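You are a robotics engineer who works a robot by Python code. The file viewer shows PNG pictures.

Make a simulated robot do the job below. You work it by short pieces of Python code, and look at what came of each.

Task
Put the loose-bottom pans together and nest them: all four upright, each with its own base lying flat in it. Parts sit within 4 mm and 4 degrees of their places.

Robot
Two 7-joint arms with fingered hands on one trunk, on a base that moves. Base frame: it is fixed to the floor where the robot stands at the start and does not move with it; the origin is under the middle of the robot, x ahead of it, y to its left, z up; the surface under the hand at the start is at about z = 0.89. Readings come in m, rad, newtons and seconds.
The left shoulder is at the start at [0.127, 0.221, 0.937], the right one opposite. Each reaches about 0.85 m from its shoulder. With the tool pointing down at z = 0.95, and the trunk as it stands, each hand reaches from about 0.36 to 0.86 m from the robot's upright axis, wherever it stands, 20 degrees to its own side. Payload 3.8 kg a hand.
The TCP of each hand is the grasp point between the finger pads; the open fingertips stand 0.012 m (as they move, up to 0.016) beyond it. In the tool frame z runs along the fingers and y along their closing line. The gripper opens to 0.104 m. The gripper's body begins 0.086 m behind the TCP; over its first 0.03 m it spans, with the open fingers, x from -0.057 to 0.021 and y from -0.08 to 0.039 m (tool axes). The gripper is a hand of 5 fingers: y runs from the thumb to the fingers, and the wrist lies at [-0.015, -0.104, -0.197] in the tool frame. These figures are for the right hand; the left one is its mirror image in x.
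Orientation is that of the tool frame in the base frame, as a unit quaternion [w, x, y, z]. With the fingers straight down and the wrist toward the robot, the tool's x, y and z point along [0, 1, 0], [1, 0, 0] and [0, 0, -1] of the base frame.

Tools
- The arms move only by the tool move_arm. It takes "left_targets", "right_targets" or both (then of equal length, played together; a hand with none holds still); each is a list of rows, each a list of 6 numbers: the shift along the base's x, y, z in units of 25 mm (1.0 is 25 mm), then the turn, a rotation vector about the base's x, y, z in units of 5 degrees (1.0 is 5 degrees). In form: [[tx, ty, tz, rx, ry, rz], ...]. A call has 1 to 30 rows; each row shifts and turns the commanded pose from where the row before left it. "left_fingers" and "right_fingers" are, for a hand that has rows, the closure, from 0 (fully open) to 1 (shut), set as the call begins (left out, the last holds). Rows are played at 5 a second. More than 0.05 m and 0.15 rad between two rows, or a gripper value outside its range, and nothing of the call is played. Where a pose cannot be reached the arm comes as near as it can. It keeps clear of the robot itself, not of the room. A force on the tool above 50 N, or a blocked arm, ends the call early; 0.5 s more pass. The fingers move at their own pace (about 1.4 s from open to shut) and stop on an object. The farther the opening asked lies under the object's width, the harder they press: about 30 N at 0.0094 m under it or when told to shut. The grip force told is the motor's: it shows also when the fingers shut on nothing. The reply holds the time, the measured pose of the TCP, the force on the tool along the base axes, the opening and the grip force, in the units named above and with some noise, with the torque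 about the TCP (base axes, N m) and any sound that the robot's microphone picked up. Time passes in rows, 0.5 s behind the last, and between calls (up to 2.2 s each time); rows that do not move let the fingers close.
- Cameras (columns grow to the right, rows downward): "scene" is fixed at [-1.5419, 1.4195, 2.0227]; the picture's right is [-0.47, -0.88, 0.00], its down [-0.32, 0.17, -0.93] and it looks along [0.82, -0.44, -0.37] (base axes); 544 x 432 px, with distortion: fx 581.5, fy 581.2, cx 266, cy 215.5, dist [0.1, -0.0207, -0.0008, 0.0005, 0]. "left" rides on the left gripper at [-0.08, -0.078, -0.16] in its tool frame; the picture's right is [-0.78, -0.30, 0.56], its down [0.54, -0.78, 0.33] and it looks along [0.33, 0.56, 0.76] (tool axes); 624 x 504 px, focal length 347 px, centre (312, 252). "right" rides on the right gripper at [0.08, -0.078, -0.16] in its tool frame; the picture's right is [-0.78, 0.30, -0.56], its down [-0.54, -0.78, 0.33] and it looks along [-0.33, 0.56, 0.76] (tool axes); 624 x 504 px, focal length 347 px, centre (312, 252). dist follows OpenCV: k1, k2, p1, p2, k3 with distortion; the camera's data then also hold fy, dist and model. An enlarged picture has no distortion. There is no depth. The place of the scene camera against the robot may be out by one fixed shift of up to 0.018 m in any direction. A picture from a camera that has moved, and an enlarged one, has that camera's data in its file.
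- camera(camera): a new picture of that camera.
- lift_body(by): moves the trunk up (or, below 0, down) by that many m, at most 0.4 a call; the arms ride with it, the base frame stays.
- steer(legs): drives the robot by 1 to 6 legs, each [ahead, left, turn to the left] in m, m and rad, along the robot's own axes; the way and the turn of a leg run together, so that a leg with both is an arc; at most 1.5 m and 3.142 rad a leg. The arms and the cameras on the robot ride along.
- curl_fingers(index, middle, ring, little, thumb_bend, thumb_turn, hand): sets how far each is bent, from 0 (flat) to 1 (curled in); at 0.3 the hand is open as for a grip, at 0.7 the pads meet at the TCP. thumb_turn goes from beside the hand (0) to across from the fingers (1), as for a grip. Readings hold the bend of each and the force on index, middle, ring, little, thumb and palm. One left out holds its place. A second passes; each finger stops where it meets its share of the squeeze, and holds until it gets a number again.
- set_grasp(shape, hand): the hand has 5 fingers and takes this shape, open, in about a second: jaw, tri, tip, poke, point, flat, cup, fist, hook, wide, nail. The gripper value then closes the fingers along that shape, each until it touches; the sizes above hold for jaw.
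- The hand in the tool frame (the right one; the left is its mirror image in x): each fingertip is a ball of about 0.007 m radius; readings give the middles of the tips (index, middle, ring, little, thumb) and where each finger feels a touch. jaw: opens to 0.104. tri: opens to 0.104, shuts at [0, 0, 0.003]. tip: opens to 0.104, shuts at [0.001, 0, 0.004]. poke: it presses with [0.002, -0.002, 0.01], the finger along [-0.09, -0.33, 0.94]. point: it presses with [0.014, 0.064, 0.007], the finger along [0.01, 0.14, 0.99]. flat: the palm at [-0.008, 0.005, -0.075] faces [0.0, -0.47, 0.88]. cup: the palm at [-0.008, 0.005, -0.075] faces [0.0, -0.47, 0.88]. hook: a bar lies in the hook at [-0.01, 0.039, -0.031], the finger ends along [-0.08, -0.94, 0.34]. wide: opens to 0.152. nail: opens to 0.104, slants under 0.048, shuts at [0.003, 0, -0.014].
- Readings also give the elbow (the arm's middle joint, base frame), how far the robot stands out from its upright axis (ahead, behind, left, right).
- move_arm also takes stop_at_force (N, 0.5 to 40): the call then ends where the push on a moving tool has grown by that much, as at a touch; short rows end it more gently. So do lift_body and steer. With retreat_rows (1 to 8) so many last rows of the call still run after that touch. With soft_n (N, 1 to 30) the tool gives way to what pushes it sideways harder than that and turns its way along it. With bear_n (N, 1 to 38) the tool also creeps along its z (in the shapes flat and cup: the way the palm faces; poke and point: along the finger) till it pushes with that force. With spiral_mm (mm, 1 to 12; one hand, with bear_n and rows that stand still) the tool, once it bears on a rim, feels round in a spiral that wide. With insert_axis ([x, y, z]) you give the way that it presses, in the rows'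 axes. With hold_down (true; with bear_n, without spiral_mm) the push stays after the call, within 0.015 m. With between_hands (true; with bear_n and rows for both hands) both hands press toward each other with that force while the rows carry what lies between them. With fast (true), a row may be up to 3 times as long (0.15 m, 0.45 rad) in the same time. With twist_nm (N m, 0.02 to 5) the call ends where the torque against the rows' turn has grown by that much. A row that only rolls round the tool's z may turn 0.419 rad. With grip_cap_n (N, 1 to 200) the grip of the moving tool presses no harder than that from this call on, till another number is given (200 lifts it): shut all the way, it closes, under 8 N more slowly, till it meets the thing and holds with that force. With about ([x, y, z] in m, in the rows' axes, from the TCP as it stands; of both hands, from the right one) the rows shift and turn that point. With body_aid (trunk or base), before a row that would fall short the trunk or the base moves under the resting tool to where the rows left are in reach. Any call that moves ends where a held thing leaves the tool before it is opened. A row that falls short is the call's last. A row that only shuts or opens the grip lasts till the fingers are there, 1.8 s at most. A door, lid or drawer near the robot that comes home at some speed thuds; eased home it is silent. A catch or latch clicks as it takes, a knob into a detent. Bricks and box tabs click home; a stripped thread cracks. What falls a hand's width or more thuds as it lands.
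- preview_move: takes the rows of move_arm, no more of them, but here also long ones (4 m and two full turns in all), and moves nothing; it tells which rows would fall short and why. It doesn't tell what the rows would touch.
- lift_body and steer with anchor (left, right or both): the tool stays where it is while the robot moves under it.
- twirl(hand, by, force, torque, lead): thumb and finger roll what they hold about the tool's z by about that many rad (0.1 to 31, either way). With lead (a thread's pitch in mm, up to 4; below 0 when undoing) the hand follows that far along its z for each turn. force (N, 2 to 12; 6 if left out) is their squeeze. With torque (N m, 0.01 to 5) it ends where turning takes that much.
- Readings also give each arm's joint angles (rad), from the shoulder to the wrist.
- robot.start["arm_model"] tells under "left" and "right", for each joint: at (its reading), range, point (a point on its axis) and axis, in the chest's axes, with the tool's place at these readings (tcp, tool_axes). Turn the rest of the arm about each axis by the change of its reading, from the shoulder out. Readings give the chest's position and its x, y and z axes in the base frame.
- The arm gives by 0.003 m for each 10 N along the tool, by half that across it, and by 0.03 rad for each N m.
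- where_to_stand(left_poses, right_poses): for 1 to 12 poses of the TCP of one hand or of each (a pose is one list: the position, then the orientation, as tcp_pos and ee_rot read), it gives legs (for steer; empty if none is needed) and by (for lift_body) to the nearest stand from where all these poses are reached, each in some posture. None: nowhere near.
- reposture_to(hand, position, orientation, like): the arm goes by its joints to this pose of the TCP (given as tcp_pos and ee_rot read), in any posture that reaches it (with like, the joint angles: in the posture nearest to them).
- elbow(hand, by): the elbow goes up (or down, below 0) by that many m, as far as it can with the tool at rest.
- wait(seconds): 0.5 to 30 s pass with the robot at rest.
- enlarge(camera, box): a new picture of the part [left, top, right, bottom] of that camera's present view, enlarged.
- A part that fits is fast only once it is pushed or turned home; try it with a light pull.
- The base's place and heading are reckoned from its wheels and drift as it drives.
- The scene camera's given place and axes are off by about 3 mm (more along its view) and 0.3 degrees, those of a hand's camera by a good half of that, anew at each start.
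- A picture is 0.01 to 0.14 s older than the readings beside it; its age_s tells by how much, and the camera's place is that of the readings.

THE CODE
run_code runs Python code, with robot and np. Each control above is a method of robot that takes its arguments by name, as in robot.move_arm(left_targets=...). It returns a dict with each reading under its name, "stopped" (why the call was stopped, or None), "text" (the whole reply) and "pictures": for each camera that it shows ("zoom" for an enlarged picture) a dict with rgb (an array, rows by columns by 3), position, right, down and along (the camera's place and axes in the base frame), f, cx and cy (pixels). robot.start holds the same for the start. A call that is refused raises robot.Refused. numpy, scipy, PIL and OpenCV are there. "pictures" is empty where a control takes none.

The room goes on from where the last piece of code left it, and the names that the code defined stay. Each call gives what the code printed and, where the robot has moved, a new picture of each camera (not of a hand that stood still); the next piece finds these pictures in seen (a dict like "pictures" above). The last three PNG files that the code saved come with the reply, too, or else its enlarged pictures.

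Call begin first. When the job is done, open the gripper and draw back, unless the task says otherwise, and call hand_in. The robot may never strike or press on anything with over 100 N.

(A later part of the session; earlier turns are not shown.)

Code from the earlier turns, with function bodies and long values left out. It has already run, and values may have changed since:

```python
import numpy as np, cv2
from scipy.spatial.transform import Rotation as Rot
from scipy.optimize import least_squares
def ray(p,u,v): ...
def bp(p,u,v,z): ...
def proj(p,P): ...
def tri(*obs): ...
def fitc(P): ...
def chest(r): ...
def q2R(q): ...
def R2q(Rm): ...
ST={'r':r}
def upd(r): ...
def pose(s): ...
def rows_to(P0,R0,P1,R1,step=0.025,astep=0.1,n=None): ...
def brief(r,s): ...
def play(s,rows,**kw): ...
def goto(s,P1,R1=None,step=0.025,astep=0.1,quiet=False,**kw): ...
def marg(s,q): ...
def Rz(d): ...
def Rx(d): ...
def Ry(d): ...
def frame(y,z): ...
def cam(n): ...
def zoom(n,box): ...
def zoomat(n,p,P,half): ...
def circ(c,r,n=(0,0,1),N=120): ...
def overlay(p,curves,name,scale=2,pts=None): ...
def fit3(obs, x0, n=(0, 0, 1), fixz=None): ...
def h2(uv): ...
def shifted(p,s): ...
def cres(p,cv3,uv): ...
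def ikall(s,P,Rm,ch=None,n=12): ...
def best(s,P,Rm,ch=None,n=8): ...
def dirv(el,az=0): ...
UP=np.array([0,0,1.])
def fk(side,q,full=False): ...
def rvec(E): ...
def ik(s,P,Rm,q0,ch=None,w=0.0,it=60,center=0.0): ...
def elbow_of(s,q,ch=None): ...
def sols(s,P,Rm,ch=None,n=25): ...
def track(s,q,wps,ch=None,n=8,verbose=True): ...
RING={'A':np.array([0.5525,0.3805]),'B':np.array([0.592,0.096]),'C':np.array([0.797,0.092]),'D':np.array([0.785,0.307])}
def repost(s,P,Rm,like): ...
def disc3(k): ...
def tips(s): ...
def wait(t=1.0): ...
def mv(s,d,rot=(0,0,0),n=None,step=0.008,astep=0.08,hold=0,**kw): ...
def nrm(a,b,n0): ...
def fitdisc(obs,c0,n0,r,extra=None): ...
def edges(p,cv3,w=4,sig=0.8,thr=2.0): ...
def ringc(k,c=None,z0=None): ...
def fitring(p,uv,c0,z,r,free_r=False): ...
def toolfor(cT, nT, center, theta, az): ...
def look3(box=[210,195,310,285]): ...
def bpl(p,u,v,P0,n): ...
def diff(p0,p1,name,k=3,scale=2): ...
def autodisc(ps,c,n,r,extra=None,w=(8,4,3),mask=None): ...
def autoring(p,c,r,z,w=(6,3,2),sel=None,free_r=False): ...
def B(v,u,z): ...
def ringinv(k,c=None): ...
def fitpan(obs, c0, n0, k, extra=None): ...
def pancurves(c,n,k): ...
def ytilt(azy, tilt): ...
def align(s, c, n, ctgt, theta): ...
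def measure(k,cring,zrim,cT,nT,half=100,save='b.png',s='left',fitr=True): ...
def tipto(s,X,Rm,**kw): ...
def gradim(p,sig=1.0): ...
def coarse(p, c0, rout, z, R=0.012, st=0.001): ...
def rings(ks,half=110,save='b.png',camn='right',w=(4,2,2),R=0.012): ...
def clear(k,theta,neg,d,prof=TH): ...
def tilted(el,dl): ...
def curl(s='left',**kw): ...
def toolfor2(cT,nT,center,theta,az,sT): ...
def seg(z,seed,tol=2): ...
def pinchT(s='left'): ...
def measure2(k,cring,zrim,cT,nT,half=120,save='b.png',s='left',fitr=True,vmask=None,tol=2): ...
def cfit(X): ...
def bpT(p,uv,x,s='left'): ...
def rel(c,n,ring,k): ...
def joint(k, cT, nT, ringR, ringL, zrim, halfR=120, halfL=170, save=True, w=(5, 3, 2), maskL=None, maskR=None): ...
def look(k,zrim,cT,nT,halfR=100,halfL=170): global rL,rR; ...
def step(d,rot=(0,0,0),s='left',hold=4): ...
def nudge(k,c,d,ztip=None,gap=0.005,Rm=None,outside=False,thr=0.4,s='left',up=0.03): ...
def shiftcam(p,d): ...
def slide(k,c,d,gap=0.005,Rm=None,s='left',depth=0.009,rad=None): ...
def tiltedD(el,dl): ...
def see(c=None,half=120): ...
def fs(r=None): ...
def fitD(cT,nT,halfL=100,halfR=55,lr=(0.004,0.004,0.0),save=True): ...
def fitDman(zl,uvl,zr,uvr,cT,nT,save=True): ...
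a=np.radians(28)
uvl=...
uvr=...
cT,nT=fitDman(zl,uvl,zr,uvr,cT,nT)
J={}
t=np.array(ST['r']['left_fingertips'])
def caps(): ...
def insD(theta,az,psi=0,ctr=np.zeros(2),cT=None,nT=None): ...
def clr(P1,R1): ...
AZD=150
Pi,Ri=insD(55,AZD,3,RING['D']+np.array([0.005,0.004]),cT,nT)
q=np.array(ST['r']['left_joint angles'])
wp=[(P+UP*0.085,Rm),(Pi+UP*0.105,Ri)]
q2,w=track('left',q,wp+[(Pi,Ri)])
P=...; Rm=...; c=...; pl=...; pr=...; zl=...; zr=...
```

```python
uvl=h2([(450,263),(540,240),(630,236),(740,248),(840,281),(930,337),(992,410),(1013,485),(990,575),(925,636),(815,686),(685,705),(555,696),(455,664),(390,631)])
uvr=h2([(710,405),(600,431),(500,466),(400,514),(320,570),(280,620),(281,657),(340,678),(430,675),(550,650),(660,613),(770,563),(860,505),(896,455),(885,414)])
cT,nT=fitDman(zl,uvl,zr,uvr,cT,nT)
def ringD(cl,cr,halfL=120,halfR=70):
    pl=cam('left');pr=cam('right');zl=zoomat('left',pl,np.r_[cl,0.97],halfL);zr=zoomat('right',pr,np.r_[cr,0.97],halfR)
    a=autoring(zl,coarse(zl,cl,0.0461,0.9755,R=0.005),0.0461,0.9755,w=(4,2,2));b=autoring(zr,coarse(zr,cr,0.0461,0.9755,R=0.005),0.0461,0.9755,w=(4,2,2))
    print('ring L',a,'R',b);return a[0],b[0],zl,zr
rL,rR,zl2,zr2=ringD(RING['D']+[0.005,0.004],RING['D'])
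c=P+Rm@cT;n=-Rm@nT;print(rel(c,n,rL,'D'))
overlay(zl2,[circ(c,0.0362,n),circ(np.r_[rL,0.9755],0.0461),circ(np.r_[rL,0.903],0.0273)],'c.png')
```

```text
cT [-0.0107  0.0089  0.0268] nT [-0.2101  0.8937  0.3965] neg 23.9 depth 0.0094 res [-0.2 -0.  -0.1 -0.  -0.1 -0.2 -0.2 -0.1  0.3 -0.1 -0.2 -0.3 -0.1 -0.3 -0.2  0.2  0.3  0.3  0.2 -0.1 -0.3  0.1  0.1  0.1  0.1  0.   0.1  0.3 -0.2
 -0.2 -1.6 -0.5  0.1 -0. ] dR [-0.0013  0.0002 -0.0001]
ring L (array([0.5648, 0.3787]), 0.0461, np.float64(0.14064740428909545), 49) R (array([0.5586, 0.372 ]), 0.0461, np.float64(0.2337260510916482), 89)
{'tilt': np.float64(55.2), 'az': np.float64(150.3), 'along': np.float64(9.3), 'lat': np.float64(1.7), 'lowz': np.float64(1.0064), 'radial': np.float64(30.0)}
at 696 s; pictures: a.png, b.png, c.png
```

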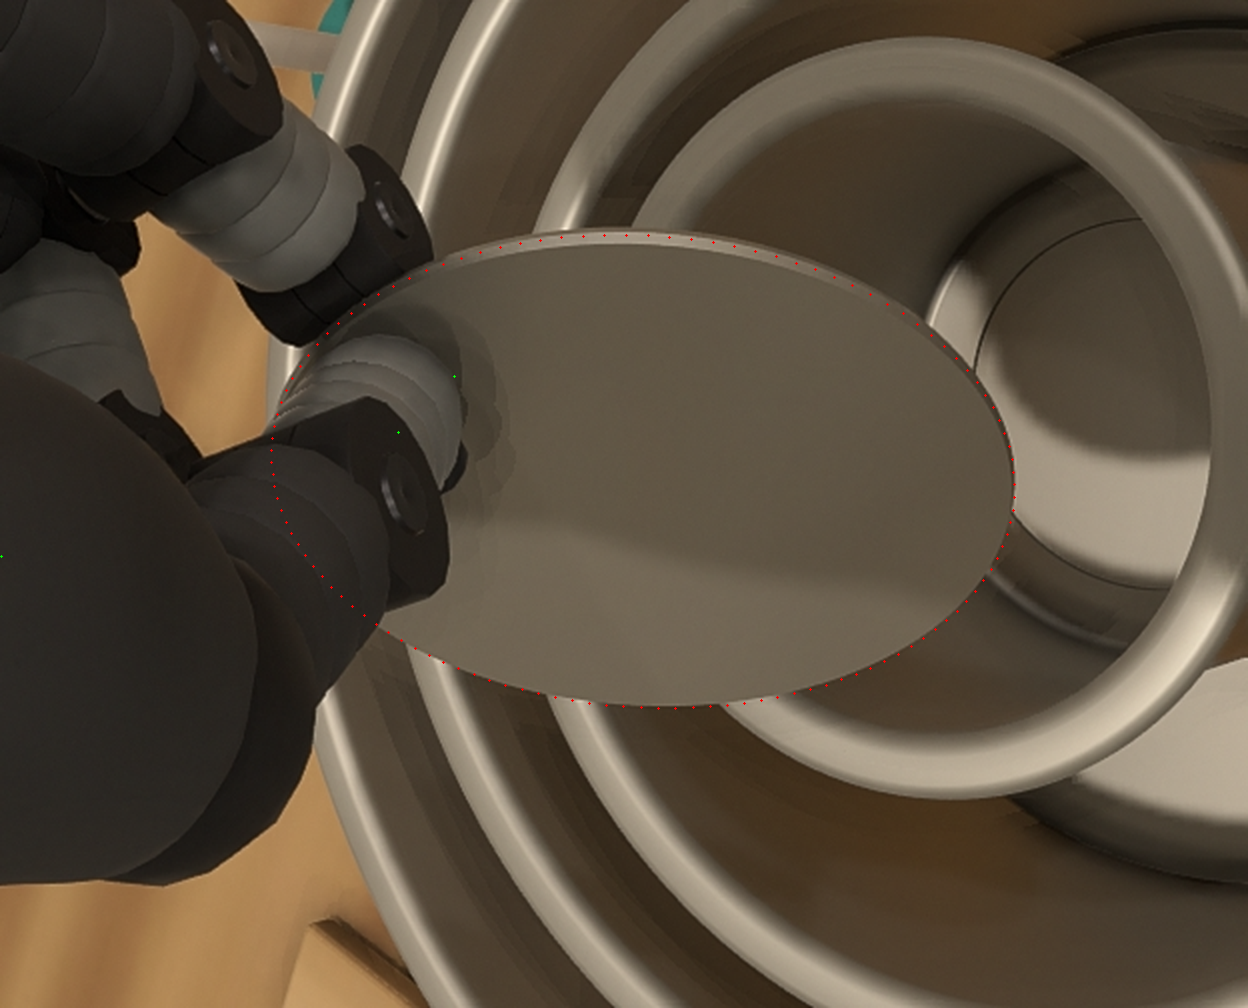

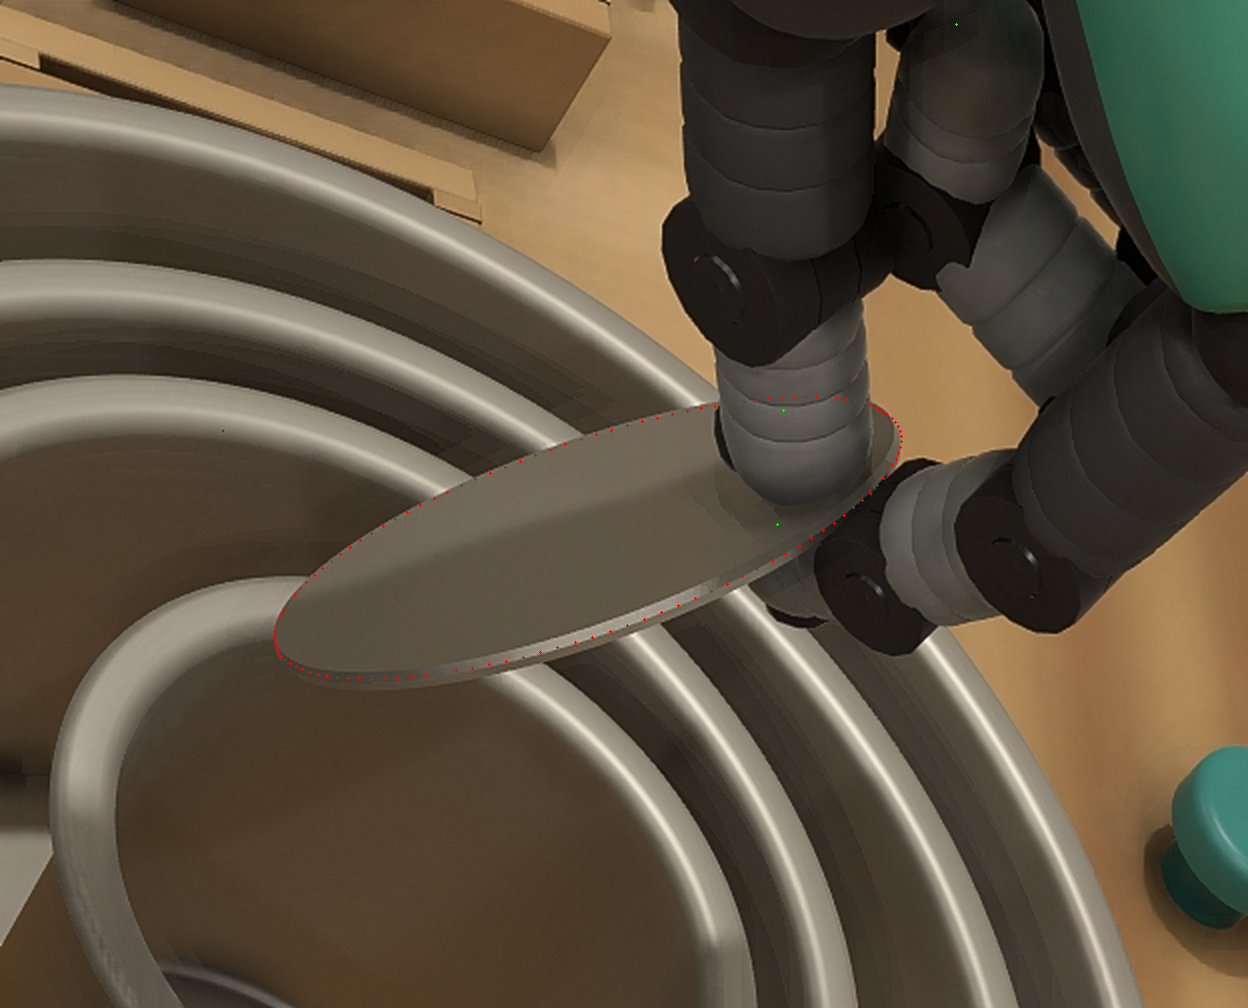

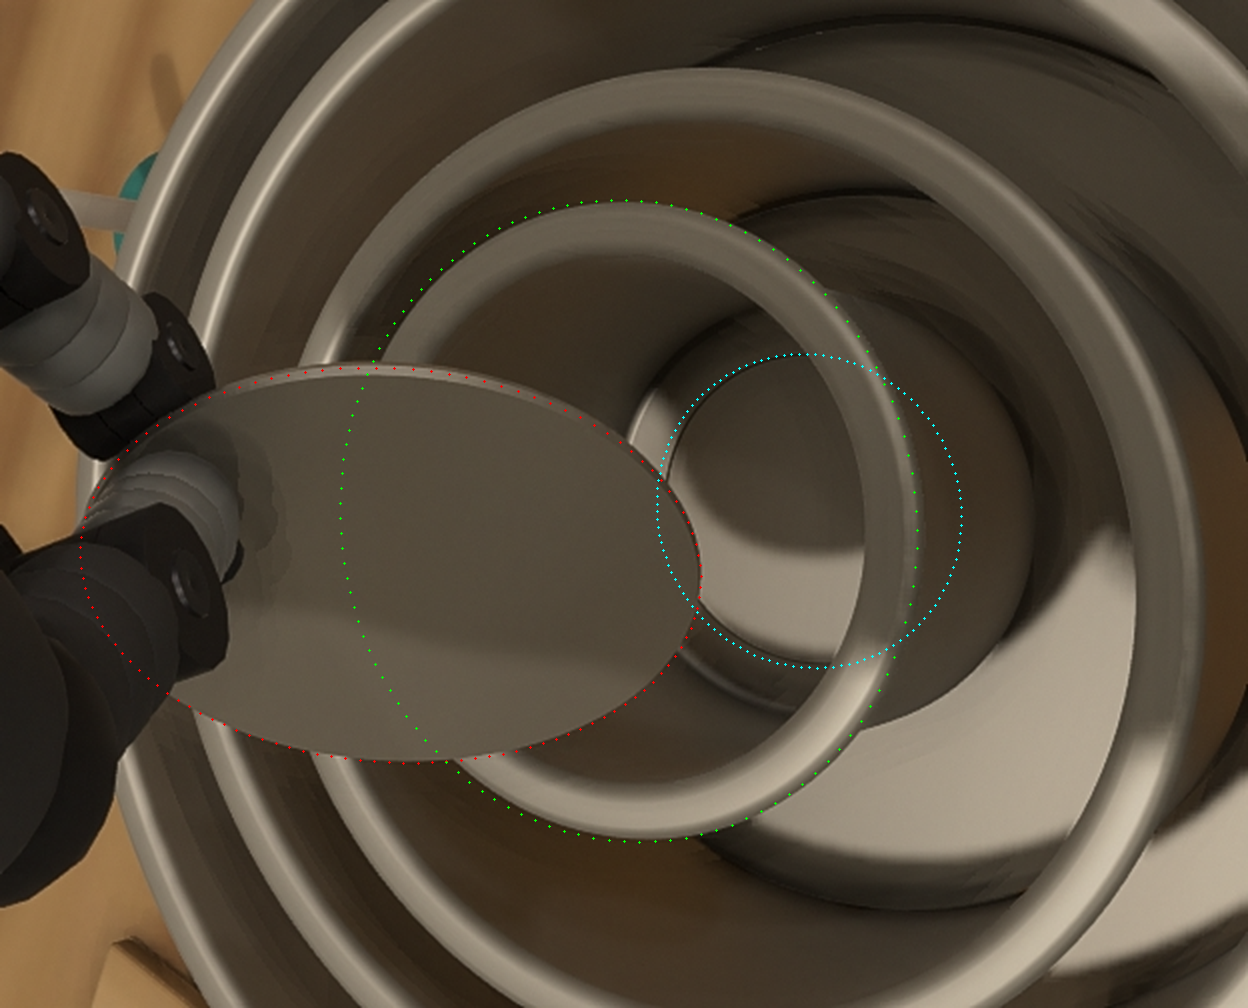

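```python
hd=dirv(0,150.3);lt=np.cross(UP,hd)
r=mv('left',-hd*0.005-lt*0.001+[0,0,-0.015],step=0.005)
r=mv('left',[0,0,-0.028],step=0.004,hold=2);fs()
S={'ring':np.r_[rL,0.9755],'sh':np.array([0.0053,0.004,0.0])}
def both(halfL=125,halfR=62,w=(5,3,2),fitdisc_=True,mL=None,mR=None):
    global cT,nT
    P,Rm=pose('left');t=np.array(ST['r']['left_fingertips']);pinch=P+Rm@((t[0]+t[4])/2)
    c=P+Rm@cT;n=Rm@nT;g=S['ring'].copy();sh=S['sh'].copy();c0=c.copy();n0=n.copy()
    pl=cam('left');pr=cam('right');zl=zoomat('left',pl,g-UP*0.005,halfL);zr=zoomat('right',pr,g-sh,halfR)
    def vis(z,X,c,n,g):
        # is X hidden by the ring wall, seen from camera z
        o=np.array(z['position']);k=(g[2]+0.002-X[:,2])/(o[2]-X[:,2]);Y=X+k[:,None]*(o-X)
        return (k<=0)|(np.hypot(*(Y[:,:2]-g[:2]).T)<0.0365)
    for ww in w:
        obs=[]
        for z,s_ in ((zl,0*sh),(zr,sh)):
            cv=circ(c-s_,0.0362,n,90);uv=np.array(edges(z,cv,ww));ok=vis(z,cv,c-s_,n,g-s_)&(np.linalg.norm(cv-(pinch-s_),axis=1)>0.02)
            pj=proj(z,cv);uv=np.array([q for q in uv if ok[np.linalg.norm(pj-q,axis=1).argmin()]])
            obs.append((uv,np.array(edges(z,circ(g-s_,0.0461,UP,90),ww))))
        def f(x):
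            nn=nrm(x[3],x[4],n);e=[]
            for (z,s_),(ud,ur) in zip(((zl,0*sh),(zr,x[8:11])),obs):
                if len(ud)>3 and fitdisc_:e+=cres(z,circ(x[:3]-s_,0.0362,nn,540),ud)
                e+=cres(z,circ(x[5:8]-s_,0.0461,UP,540),ur)
            return np.array(e+list((x[:3]-c0)*400)+list((nn-n0)*30)+list((x[8:11]-S['sh'])*300)+[(x[7]-0.9755)*200])
        o=least_squares(f,np.r_[c,0,0,g,sh],x_scale=[.01]*3+[.1]*2+[.01]*6,loss='cauchy',f_scale=0.5,max_nfev=20)
        c,n,g,sh=o.x[:3],nrm(o.x[3],o.x[4],n),o.x[5:8],o.x[8:11]
    print('ring',g,'moved',np.round((g-S['ring'])*1000,1),'sh',sh,'res',np.median(np.abs(o.fun)).round(2),[len(a) for ob in obs for a in ob])
    d=rel(c,-n,g[:2],'D');print({k:float(v) for k,v in d.items()},'low over ledge',round(float(d['lowz']-(g[2]-0.0725))*1000,1),'cT',Rm.T@(c-P),Rm.T@n)
    S['ring']=g;S['sh']=sh;S['c']=c;S['n']=n
    for z,s_,nm in ((zl,0*sh,'a.png'),(zr,sh,'b.png')):overlay(z,[circ(c-s_,0.0362,n),circ(g-s_,0.0461),circ(g-s_-UP*0.0725,0.0273)],nm)
    return zl,zr
zl,zr=both()
```

```text
left t 696.9 pos [0.5587, 0.384, 1.0497] q [-0.132, 0.826, 0.545, 0.055] F [1.0, -0.1, -0.1] T [0.03, -0.01, 0.02] w 0.0 gf 4.1 ff [4.2, 0.0, 0.0, 0.0, 3.8, 0.0] J [1.333, 0.738, -1.278, 1.754, 1.021, -1.326, 0.309] stopped None
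   >> ["left joints allow a turn about the tool's z of: [1.92, -2.793]"]
left t 698.8 pos [0.5587, 0.3841, 1.0217] q [-0.132, 0.826, 0.545, 0.055] F [0.1, -0.2, 0.3] T [0.03, -0.01, 0.0] w 0.0 gf 3.9 ff [4.1, 0.1, 0.0, 0.0, 3.8, 0.1] J [1.286, 0.738, -1.297, 1.747, 0.976, -1.279, 0.319] stopped None
   >> ["left joints allow a turn about the tool's z of: [1.92, -2.793]"]
  tips [[-0.0062, 0.0198, 0.0065], [-0.004, 0.0116, -0.0045]] ff 4.1 3.8 touch [-0.0046, 0.0163, 0.0004] [-0.0048, 0.0155, -0.0036] neg 53.3 roll -9.1
ring [0.5645 0.3795 0.9741] moved [-0.3  0.8 -1.4] sh [0.0048 0.0032 0.0004] res 0.12 [54, 43, 62, 48]
{'tilt': 55.0, 'az': 150.8, 'along': 3.2, 'lat': 1.4, 'lowz': 0.962, 'radial': 24.0} low over ledge 60.4 cT [-0.0099  0.0085  0.0276] [-0.2034  0.893   0.4016]
at 699 s; pictures: scene, left, a.png, b.png
```

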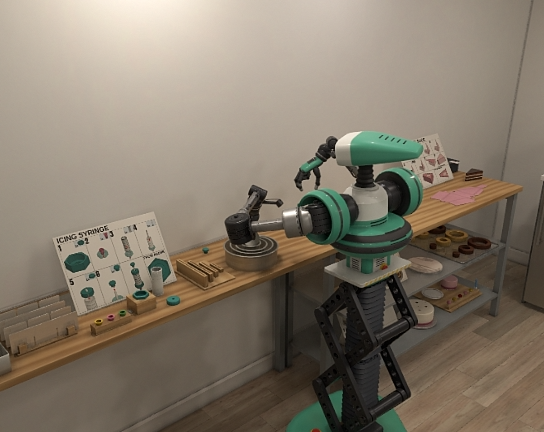

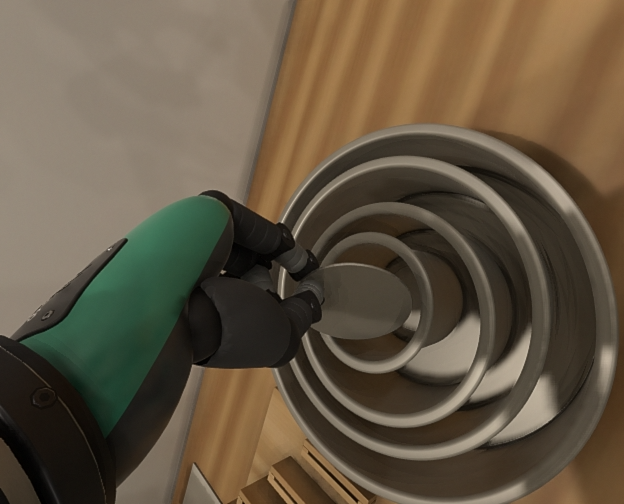

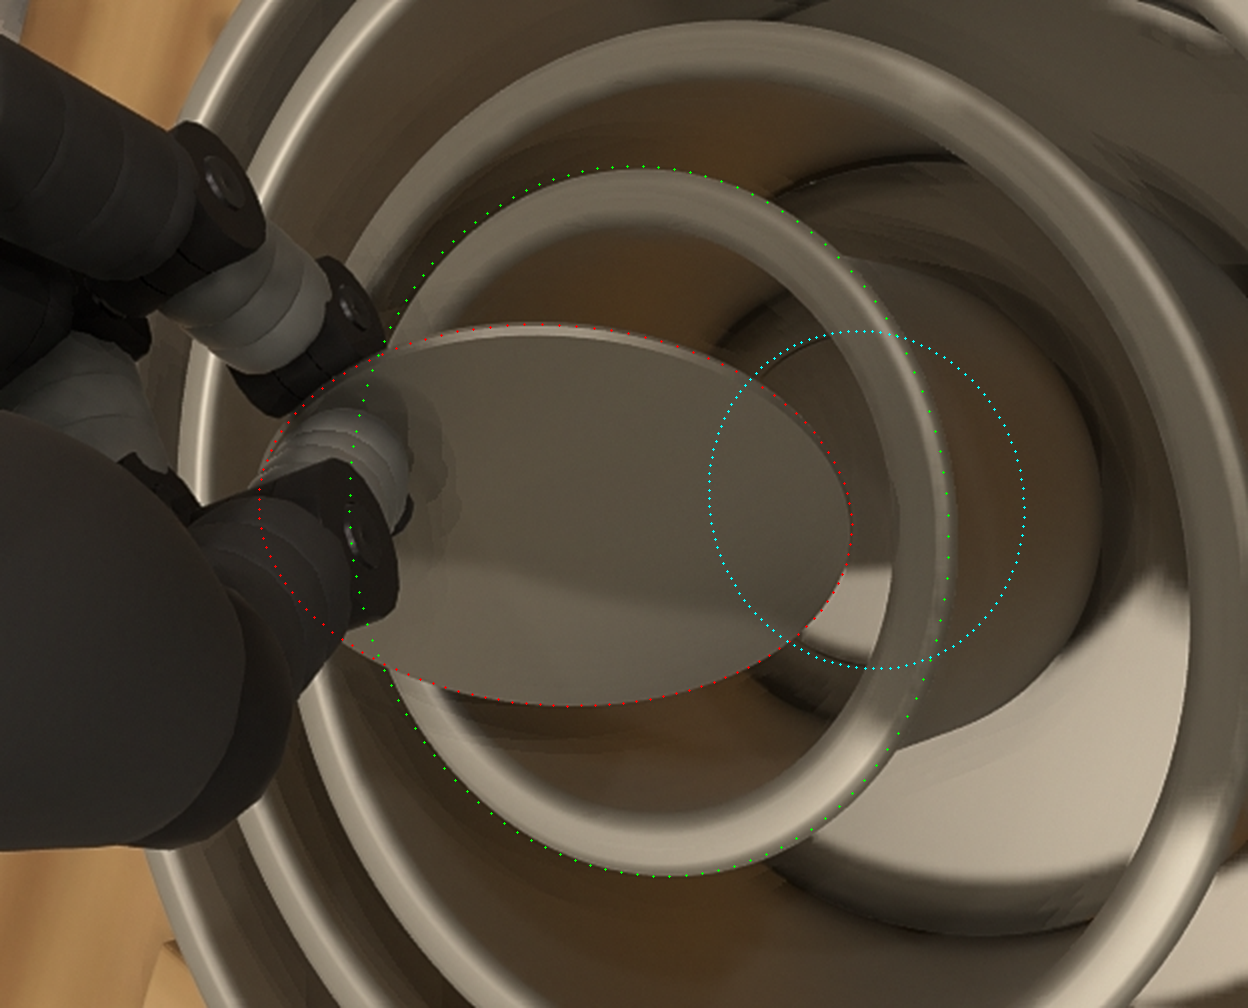

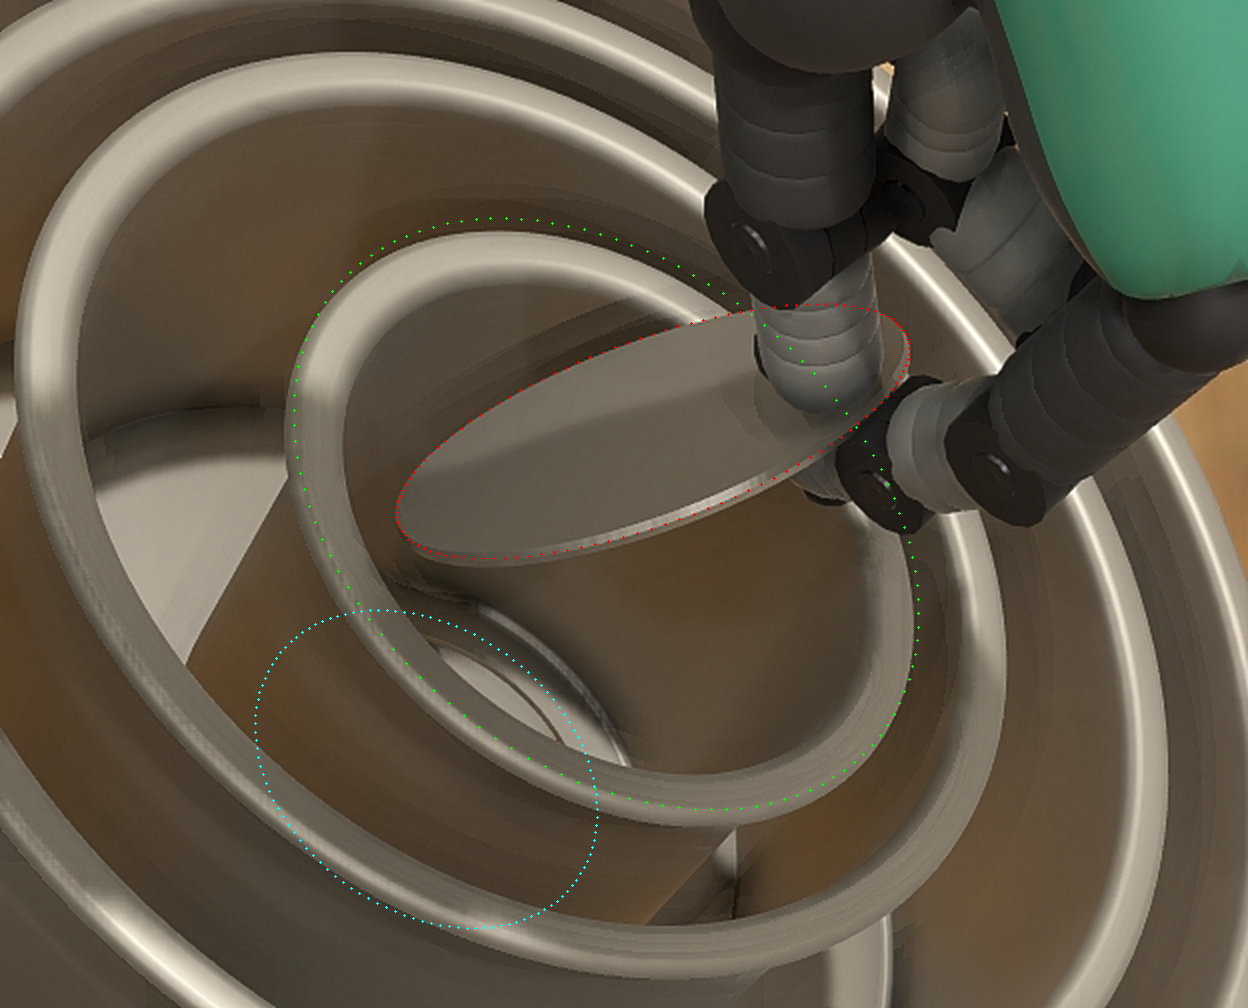

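```python
url=h2([(420,288),(480,225),(560,180),(640,168),(740,187),(830,245),(900,335),(945,440),(957,540),(940,650),(895,748),(820,825),(730,868),(640,876),(550,852),(470,795),(410,715)])
urr=h2([(700,302),(600,250),(500,231),(410,245),(335,295),(295,365),(285,440),(300,530),(355,630),(440,720),(540,785),(640,822),(720,827),(810,805),(880,745),(912,660),(908,570)])
sh=np.array([0.0053,0.0038,0.0001])
def f(x):return np.array(cres(zl,circ(x[:3],x[3],UP,720),url)+cres(zr,circ(x[:3]-sh,x[3],UP,720),urr))
o=least_squares(f,np.r_[S['ring'],0.0461],x_scale=0.01,loss='soft_l1');print(o.x,np.round(o.fun,1))
S['ring']=o.x[:3];S['sh']=sh
P,Rm=pose('left');c=P+Rm@cT;d=rel(c,-Rm@nT,S['ring'][:2],'D');print(d)
r=mv('left',-lt*d['lat']*0.001+hd*(4.5-d['along'])*0.001+[0,0,-0.004],n=2)
r=mv('left',[0,0,-0.024],step=0.003,hold=2);fs()
zl,zr=both(w=(2,2))
```

```text
[0.5661 0.3812 0.969  0.047 ] [-0.2 -0.1 -0.2 -0.1 -0.1 -0.   0.2 -0.2 -0.2 -0.   0.1  0.3  0.1 -0.2 -0.7 -0.7 -0.4  1.   0.3  0.   0.1  0.3  0.2  0.1 -0.4 -0.1  0.1  0.2 -0.1
  0.1  0.1  0.3  0.2  0.1]
{'tilt': np.float64(55.2), 'az': np.float64(150.3), 'along': np.float64(3.1), 'lat': np.float64(4.6), 'lowz': np.float64(0.9623), 'radial': np.float64(24.2)}
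left t 699.5 pos [0.56, 0.3891, 1.017] q [-0.132, 0.826, 0.545, 0.055] F [-0.8, 0.3, -0.7] T [-0.02, 0.0, -0.02] w 0.0 gf 4.5 ff [4.1, 0.0, 0.1, 0.0, 3.9, 0.0] J [1.281, 0.744, -1.297, 1.737, 0.976, -1.267, 0.307] stopped None
   >> ["left joints allow a turn about the tool's z of: [1.92, -2.793]"]
left t 701.6 pos [0.5604, 0.3895, 0.9933] q [-0.132, 0.826, 0.545, 0.055] F [0.6, -0.1, -0.5] T [0.0, -0.01, 0.03] w 0.0 gf 4.2 ff [4.1, 0.0, 0.0, 0.0, 3.9, 0.0] J [1.239, 0.74, -1.314, 1.724, 0.937, -1.225, 0.314] stopped None
   >> ["left joints allow a turn about the tool's z of: [1.92, -2.793]"]
  tips [[-0.0062, 0.0198, 0.0065], [-0.004, 0.0116, -0.0045]] ff 4.1 3.9 touch [-0.0048, 0.0169, 0.0011] [-0.0049, 0.0164, -0.003] neg 53.3 roll -9.1
ring [0.5662 0.3814 0.9688] moved [ 0.   0.2 -0.2] sh [ 0.0051  0.0043 -0.0006] res 0.14 [9, 21, 29, 49]
{'tilt': 54.6, 'az': 149.8, 'along': 4.8, 'lat': -0.1, 'lowz': 0.9344, 'radial': 25.7} low over ledge 38.1 cT [-0.0112  0.0083  0.0265] [-0.217   0.8888  0.4037]
at 702 s; pictures: scene, left, a.png, b.png
```

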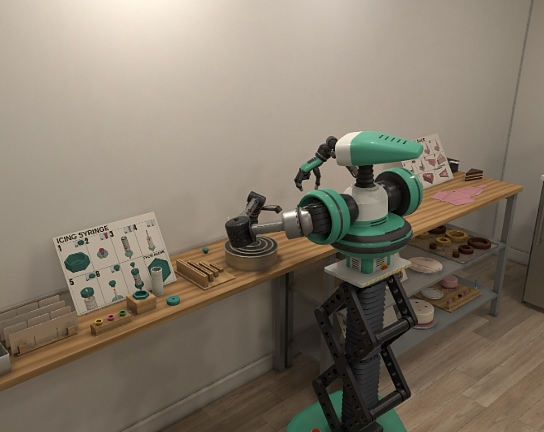

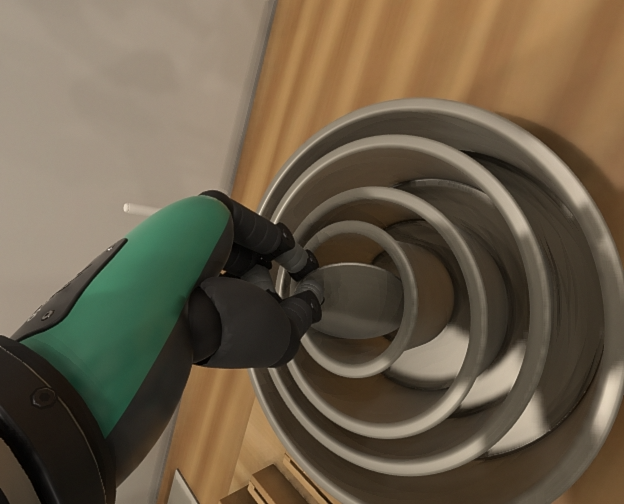

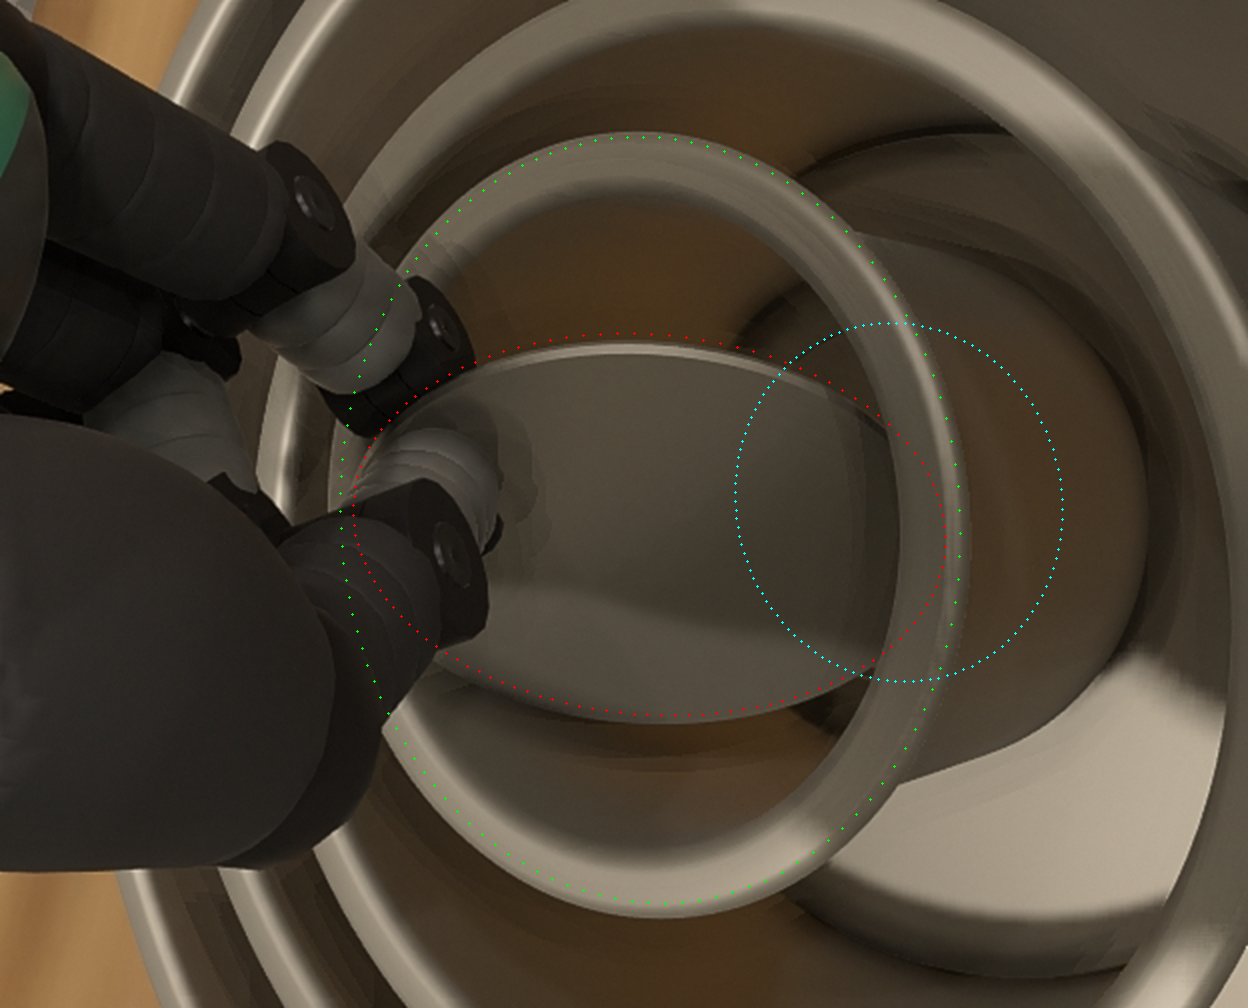

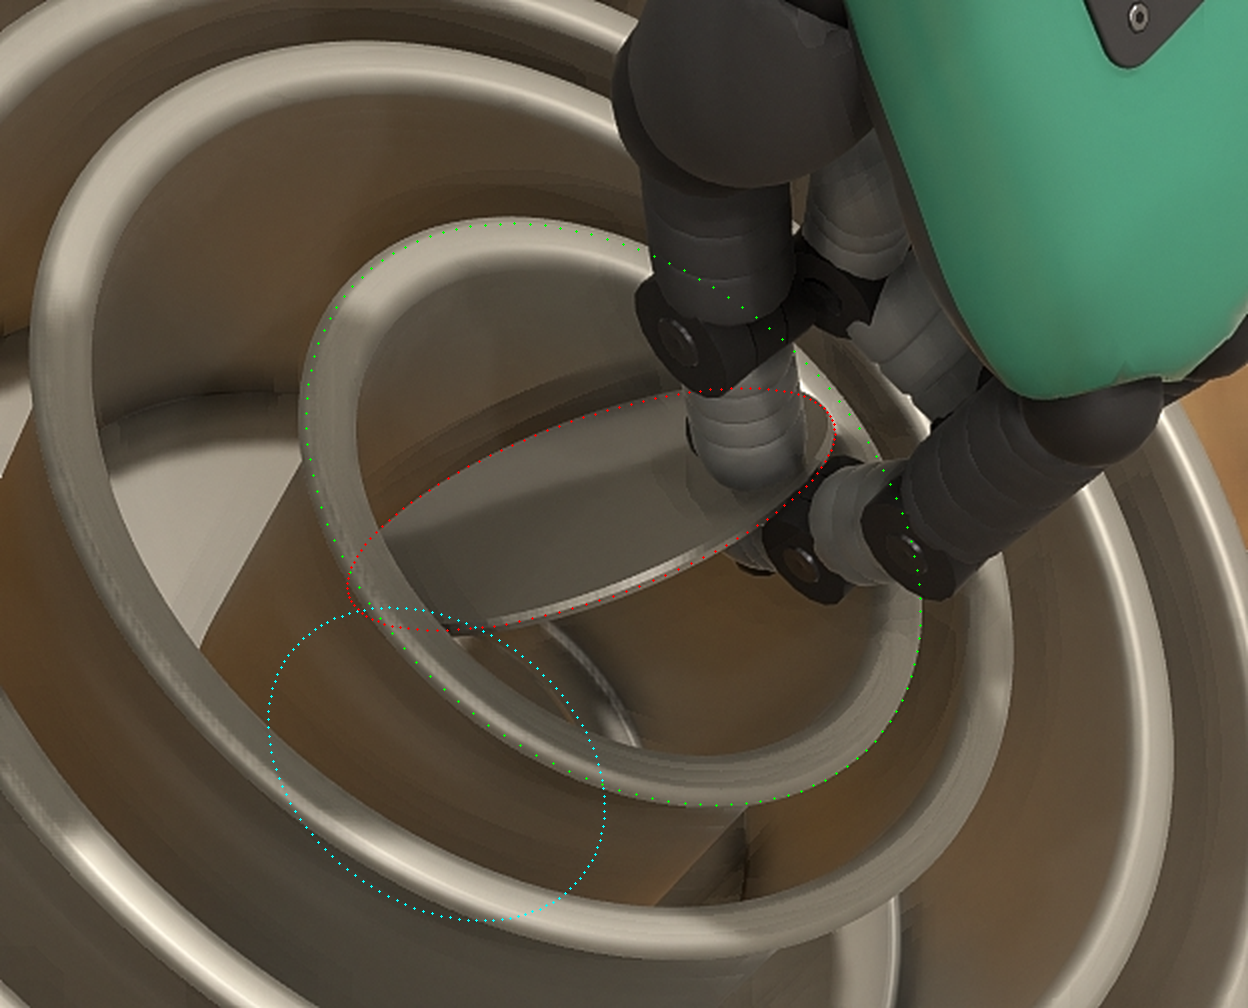

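```python
r=mv('left',hd*0.003+[0,0,-0.021],step=0.0025,hold=3);fs();print(r['left_mean force'])
zl,zr=both(w=(2,2))
```

```text
left t 704.1 pos [0.5576, 0.3923, 0.9738] q [-0.132, 0.826, 0.545, 0.055] F [0.3, -0.1, -0.4] T [-0.04, -0.02, 0.03] w 0.0 gf 4.2 ff [4.3, 0.0, 0.0, 0.0, 3.9, 0.0] J [1.204, 0.747, -1.326, 1.719, 0.906, -1.189, 0.321] stopped None
   >> ["left joints allow a turn about the tool's z of: [1.92, -2.793]"]
  tips [[-0.0062, 0.0198, 0.0065], [-0.004, 0.0116, -0.0045]] ff 4.3 3.9 touch [-0.0051, 0.0166, 0.0013] [-0.0048, 0.0162, -0.0028] neg 53.3 roll -9.1
[-0.22, -0.38, 0.1]
ring [0.5658 0.3809 0.9696] moved [-0.4 -0.5  0.8] sh [ 0.0051  0.004  -0.0003] res 0.15 [16, 34, 13, 45]
{'tilt': 55.2, 'az': 150.5, 'along': 7.7, 'lat': -3.0, 'lowz': 0.9139, 'radial': 28.5} low over ledge 16.8 cT [-0.0103  0.0093  0.0274] [-0.207   0.8942  0.397 ]
at 704 s; pictures: scene, left, a.png, b.png
```

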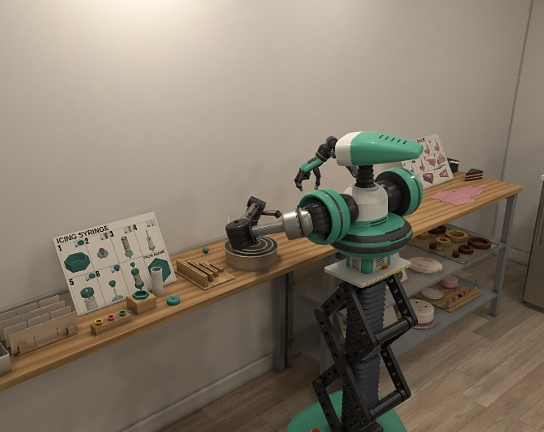

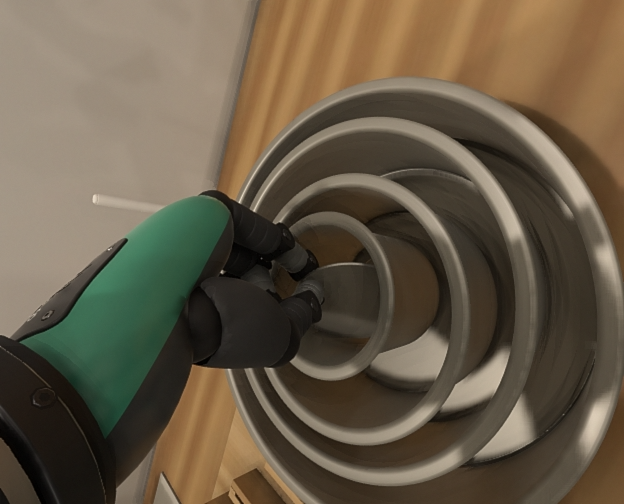

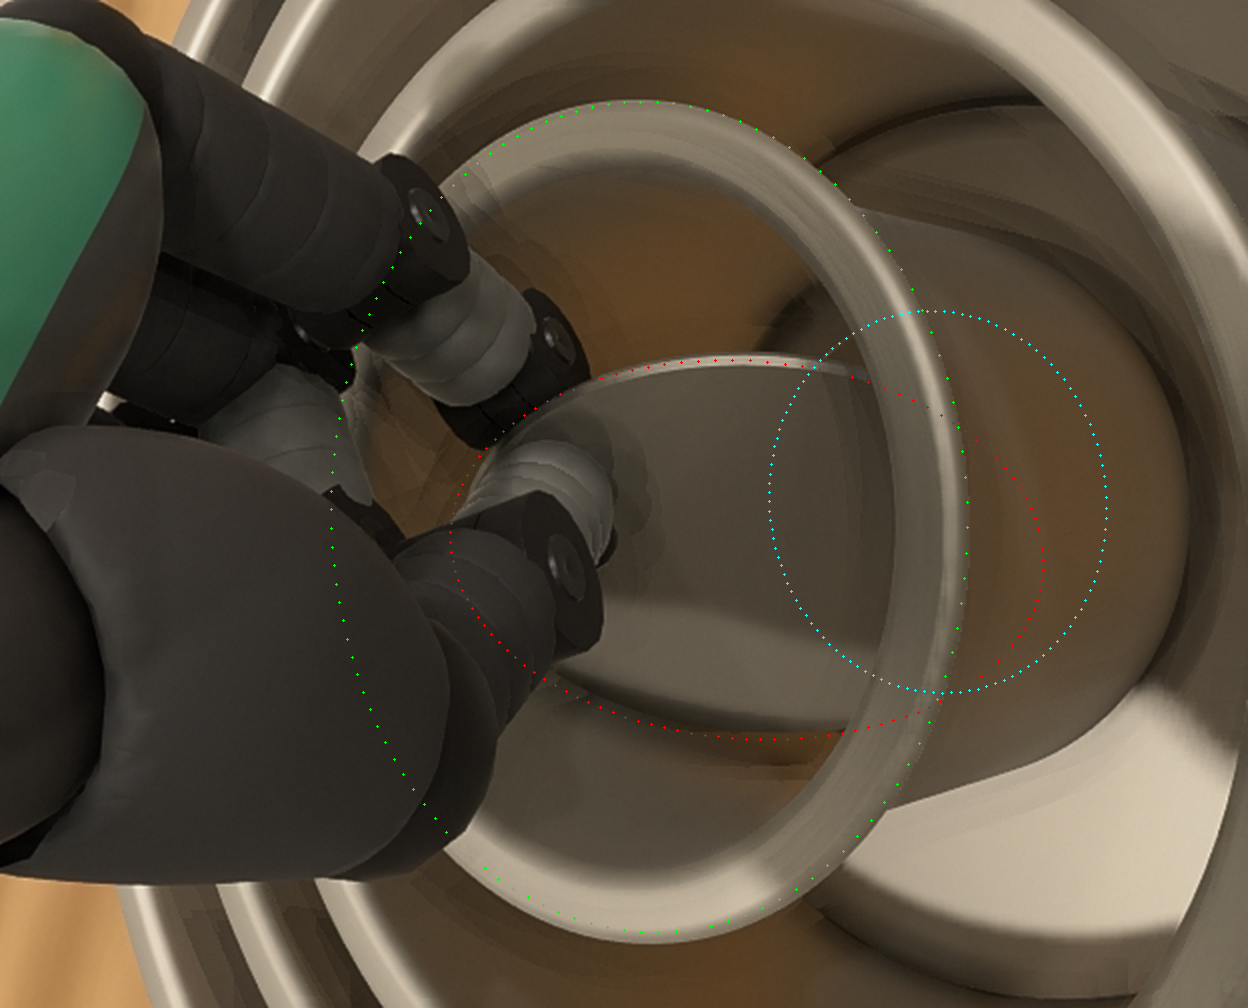

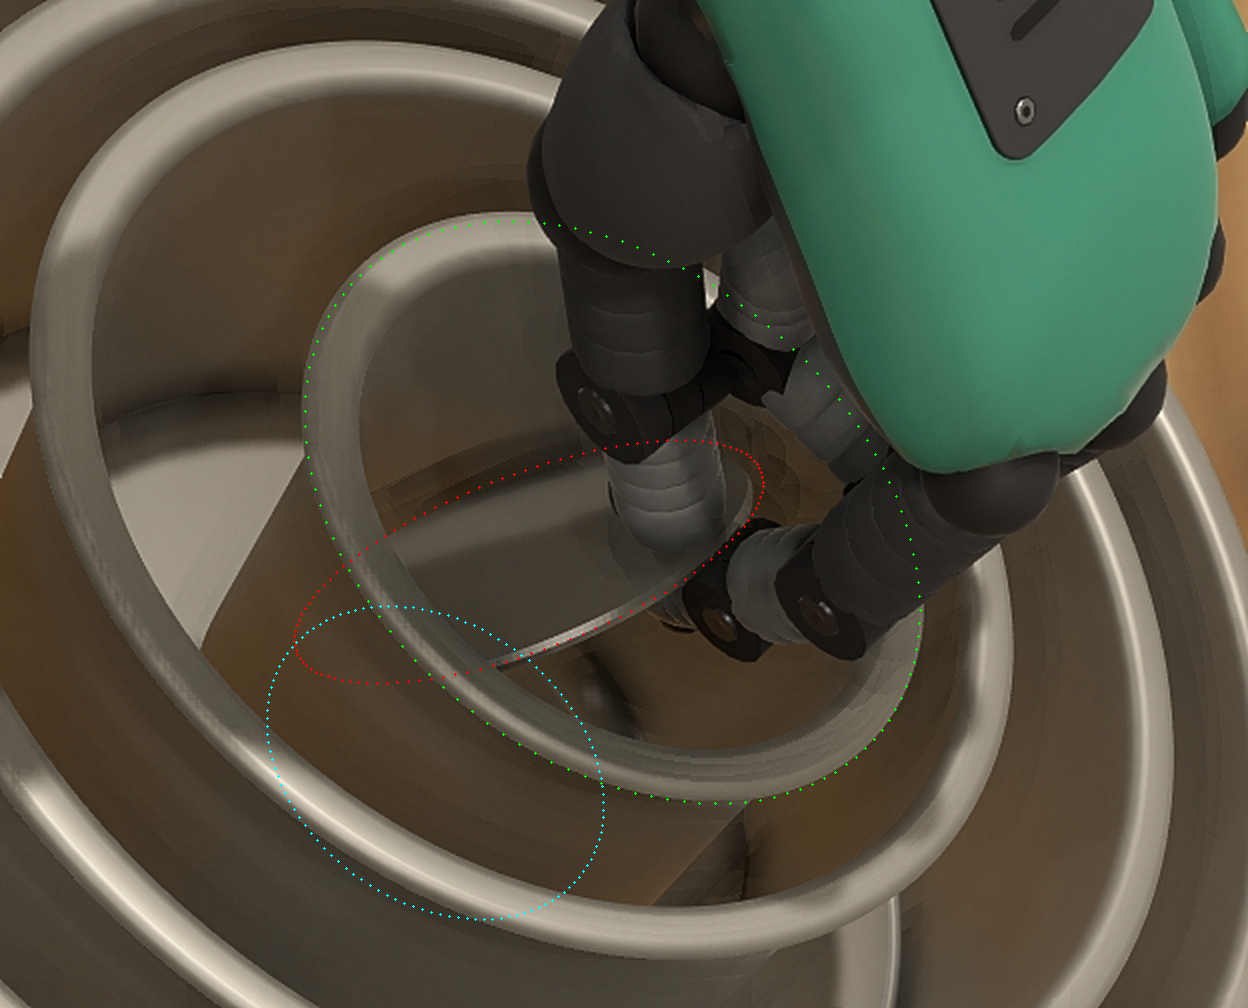

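```python
zr_prev=zr
r=mv('left',hd*0.0035+lt*0.001+[0,0,-0.007],n=5,hold=4);fs();print(r['left_mean force'])
zl,zr=both(w=(3,2))
```

```text
left t 706.0 pos [0.5537, 0.392, 0.9662] q [-0.132, 0.826, 0.545, 0.055] F [0.9, 0.2, -0.2] T [-0.02, -0.01, -0.01] w 0.0 gf 3.9 ff [4.2, 0.0, 0.1, 0.0, 3.7, 0.0] J [1.19, 0.754, -1.33, 1.728, 0.894, -1.178, 0.328] stopped None
   >> ["left joints allow a turn about the tool's z of: [1.92, -2.793]"]
  tips [[-0.0062, 0.0198, 0.0065], [-0.004, 0.0116, -0.0045]] ff 4.2 3.7 touch [-0.0047, 0.0166, 0.0011] [-0.0045, 0.017, -0.0027] neg 53.3 roll -9.1
[-0.1, -0.21, -0.26]
ring [0.5657 0.3811 0.9703] moved [-0.1  0.2  0.7] sh [0.0049 0.0032 0.0009] res 0.12 [11, 19, 23, 30]
{'tilt': 56.3, 'az': 151.0, 'along': 10.7, 'lat': -0.6, 'lowz': 0.9064, 'radial': 30.8} low over ledge 8.6 cT [-0.0104  0.0093  0.0268] [-0.1974  0.9031  0.3814]
at 706 s; pictures: scene, left, a.png, b.png
```

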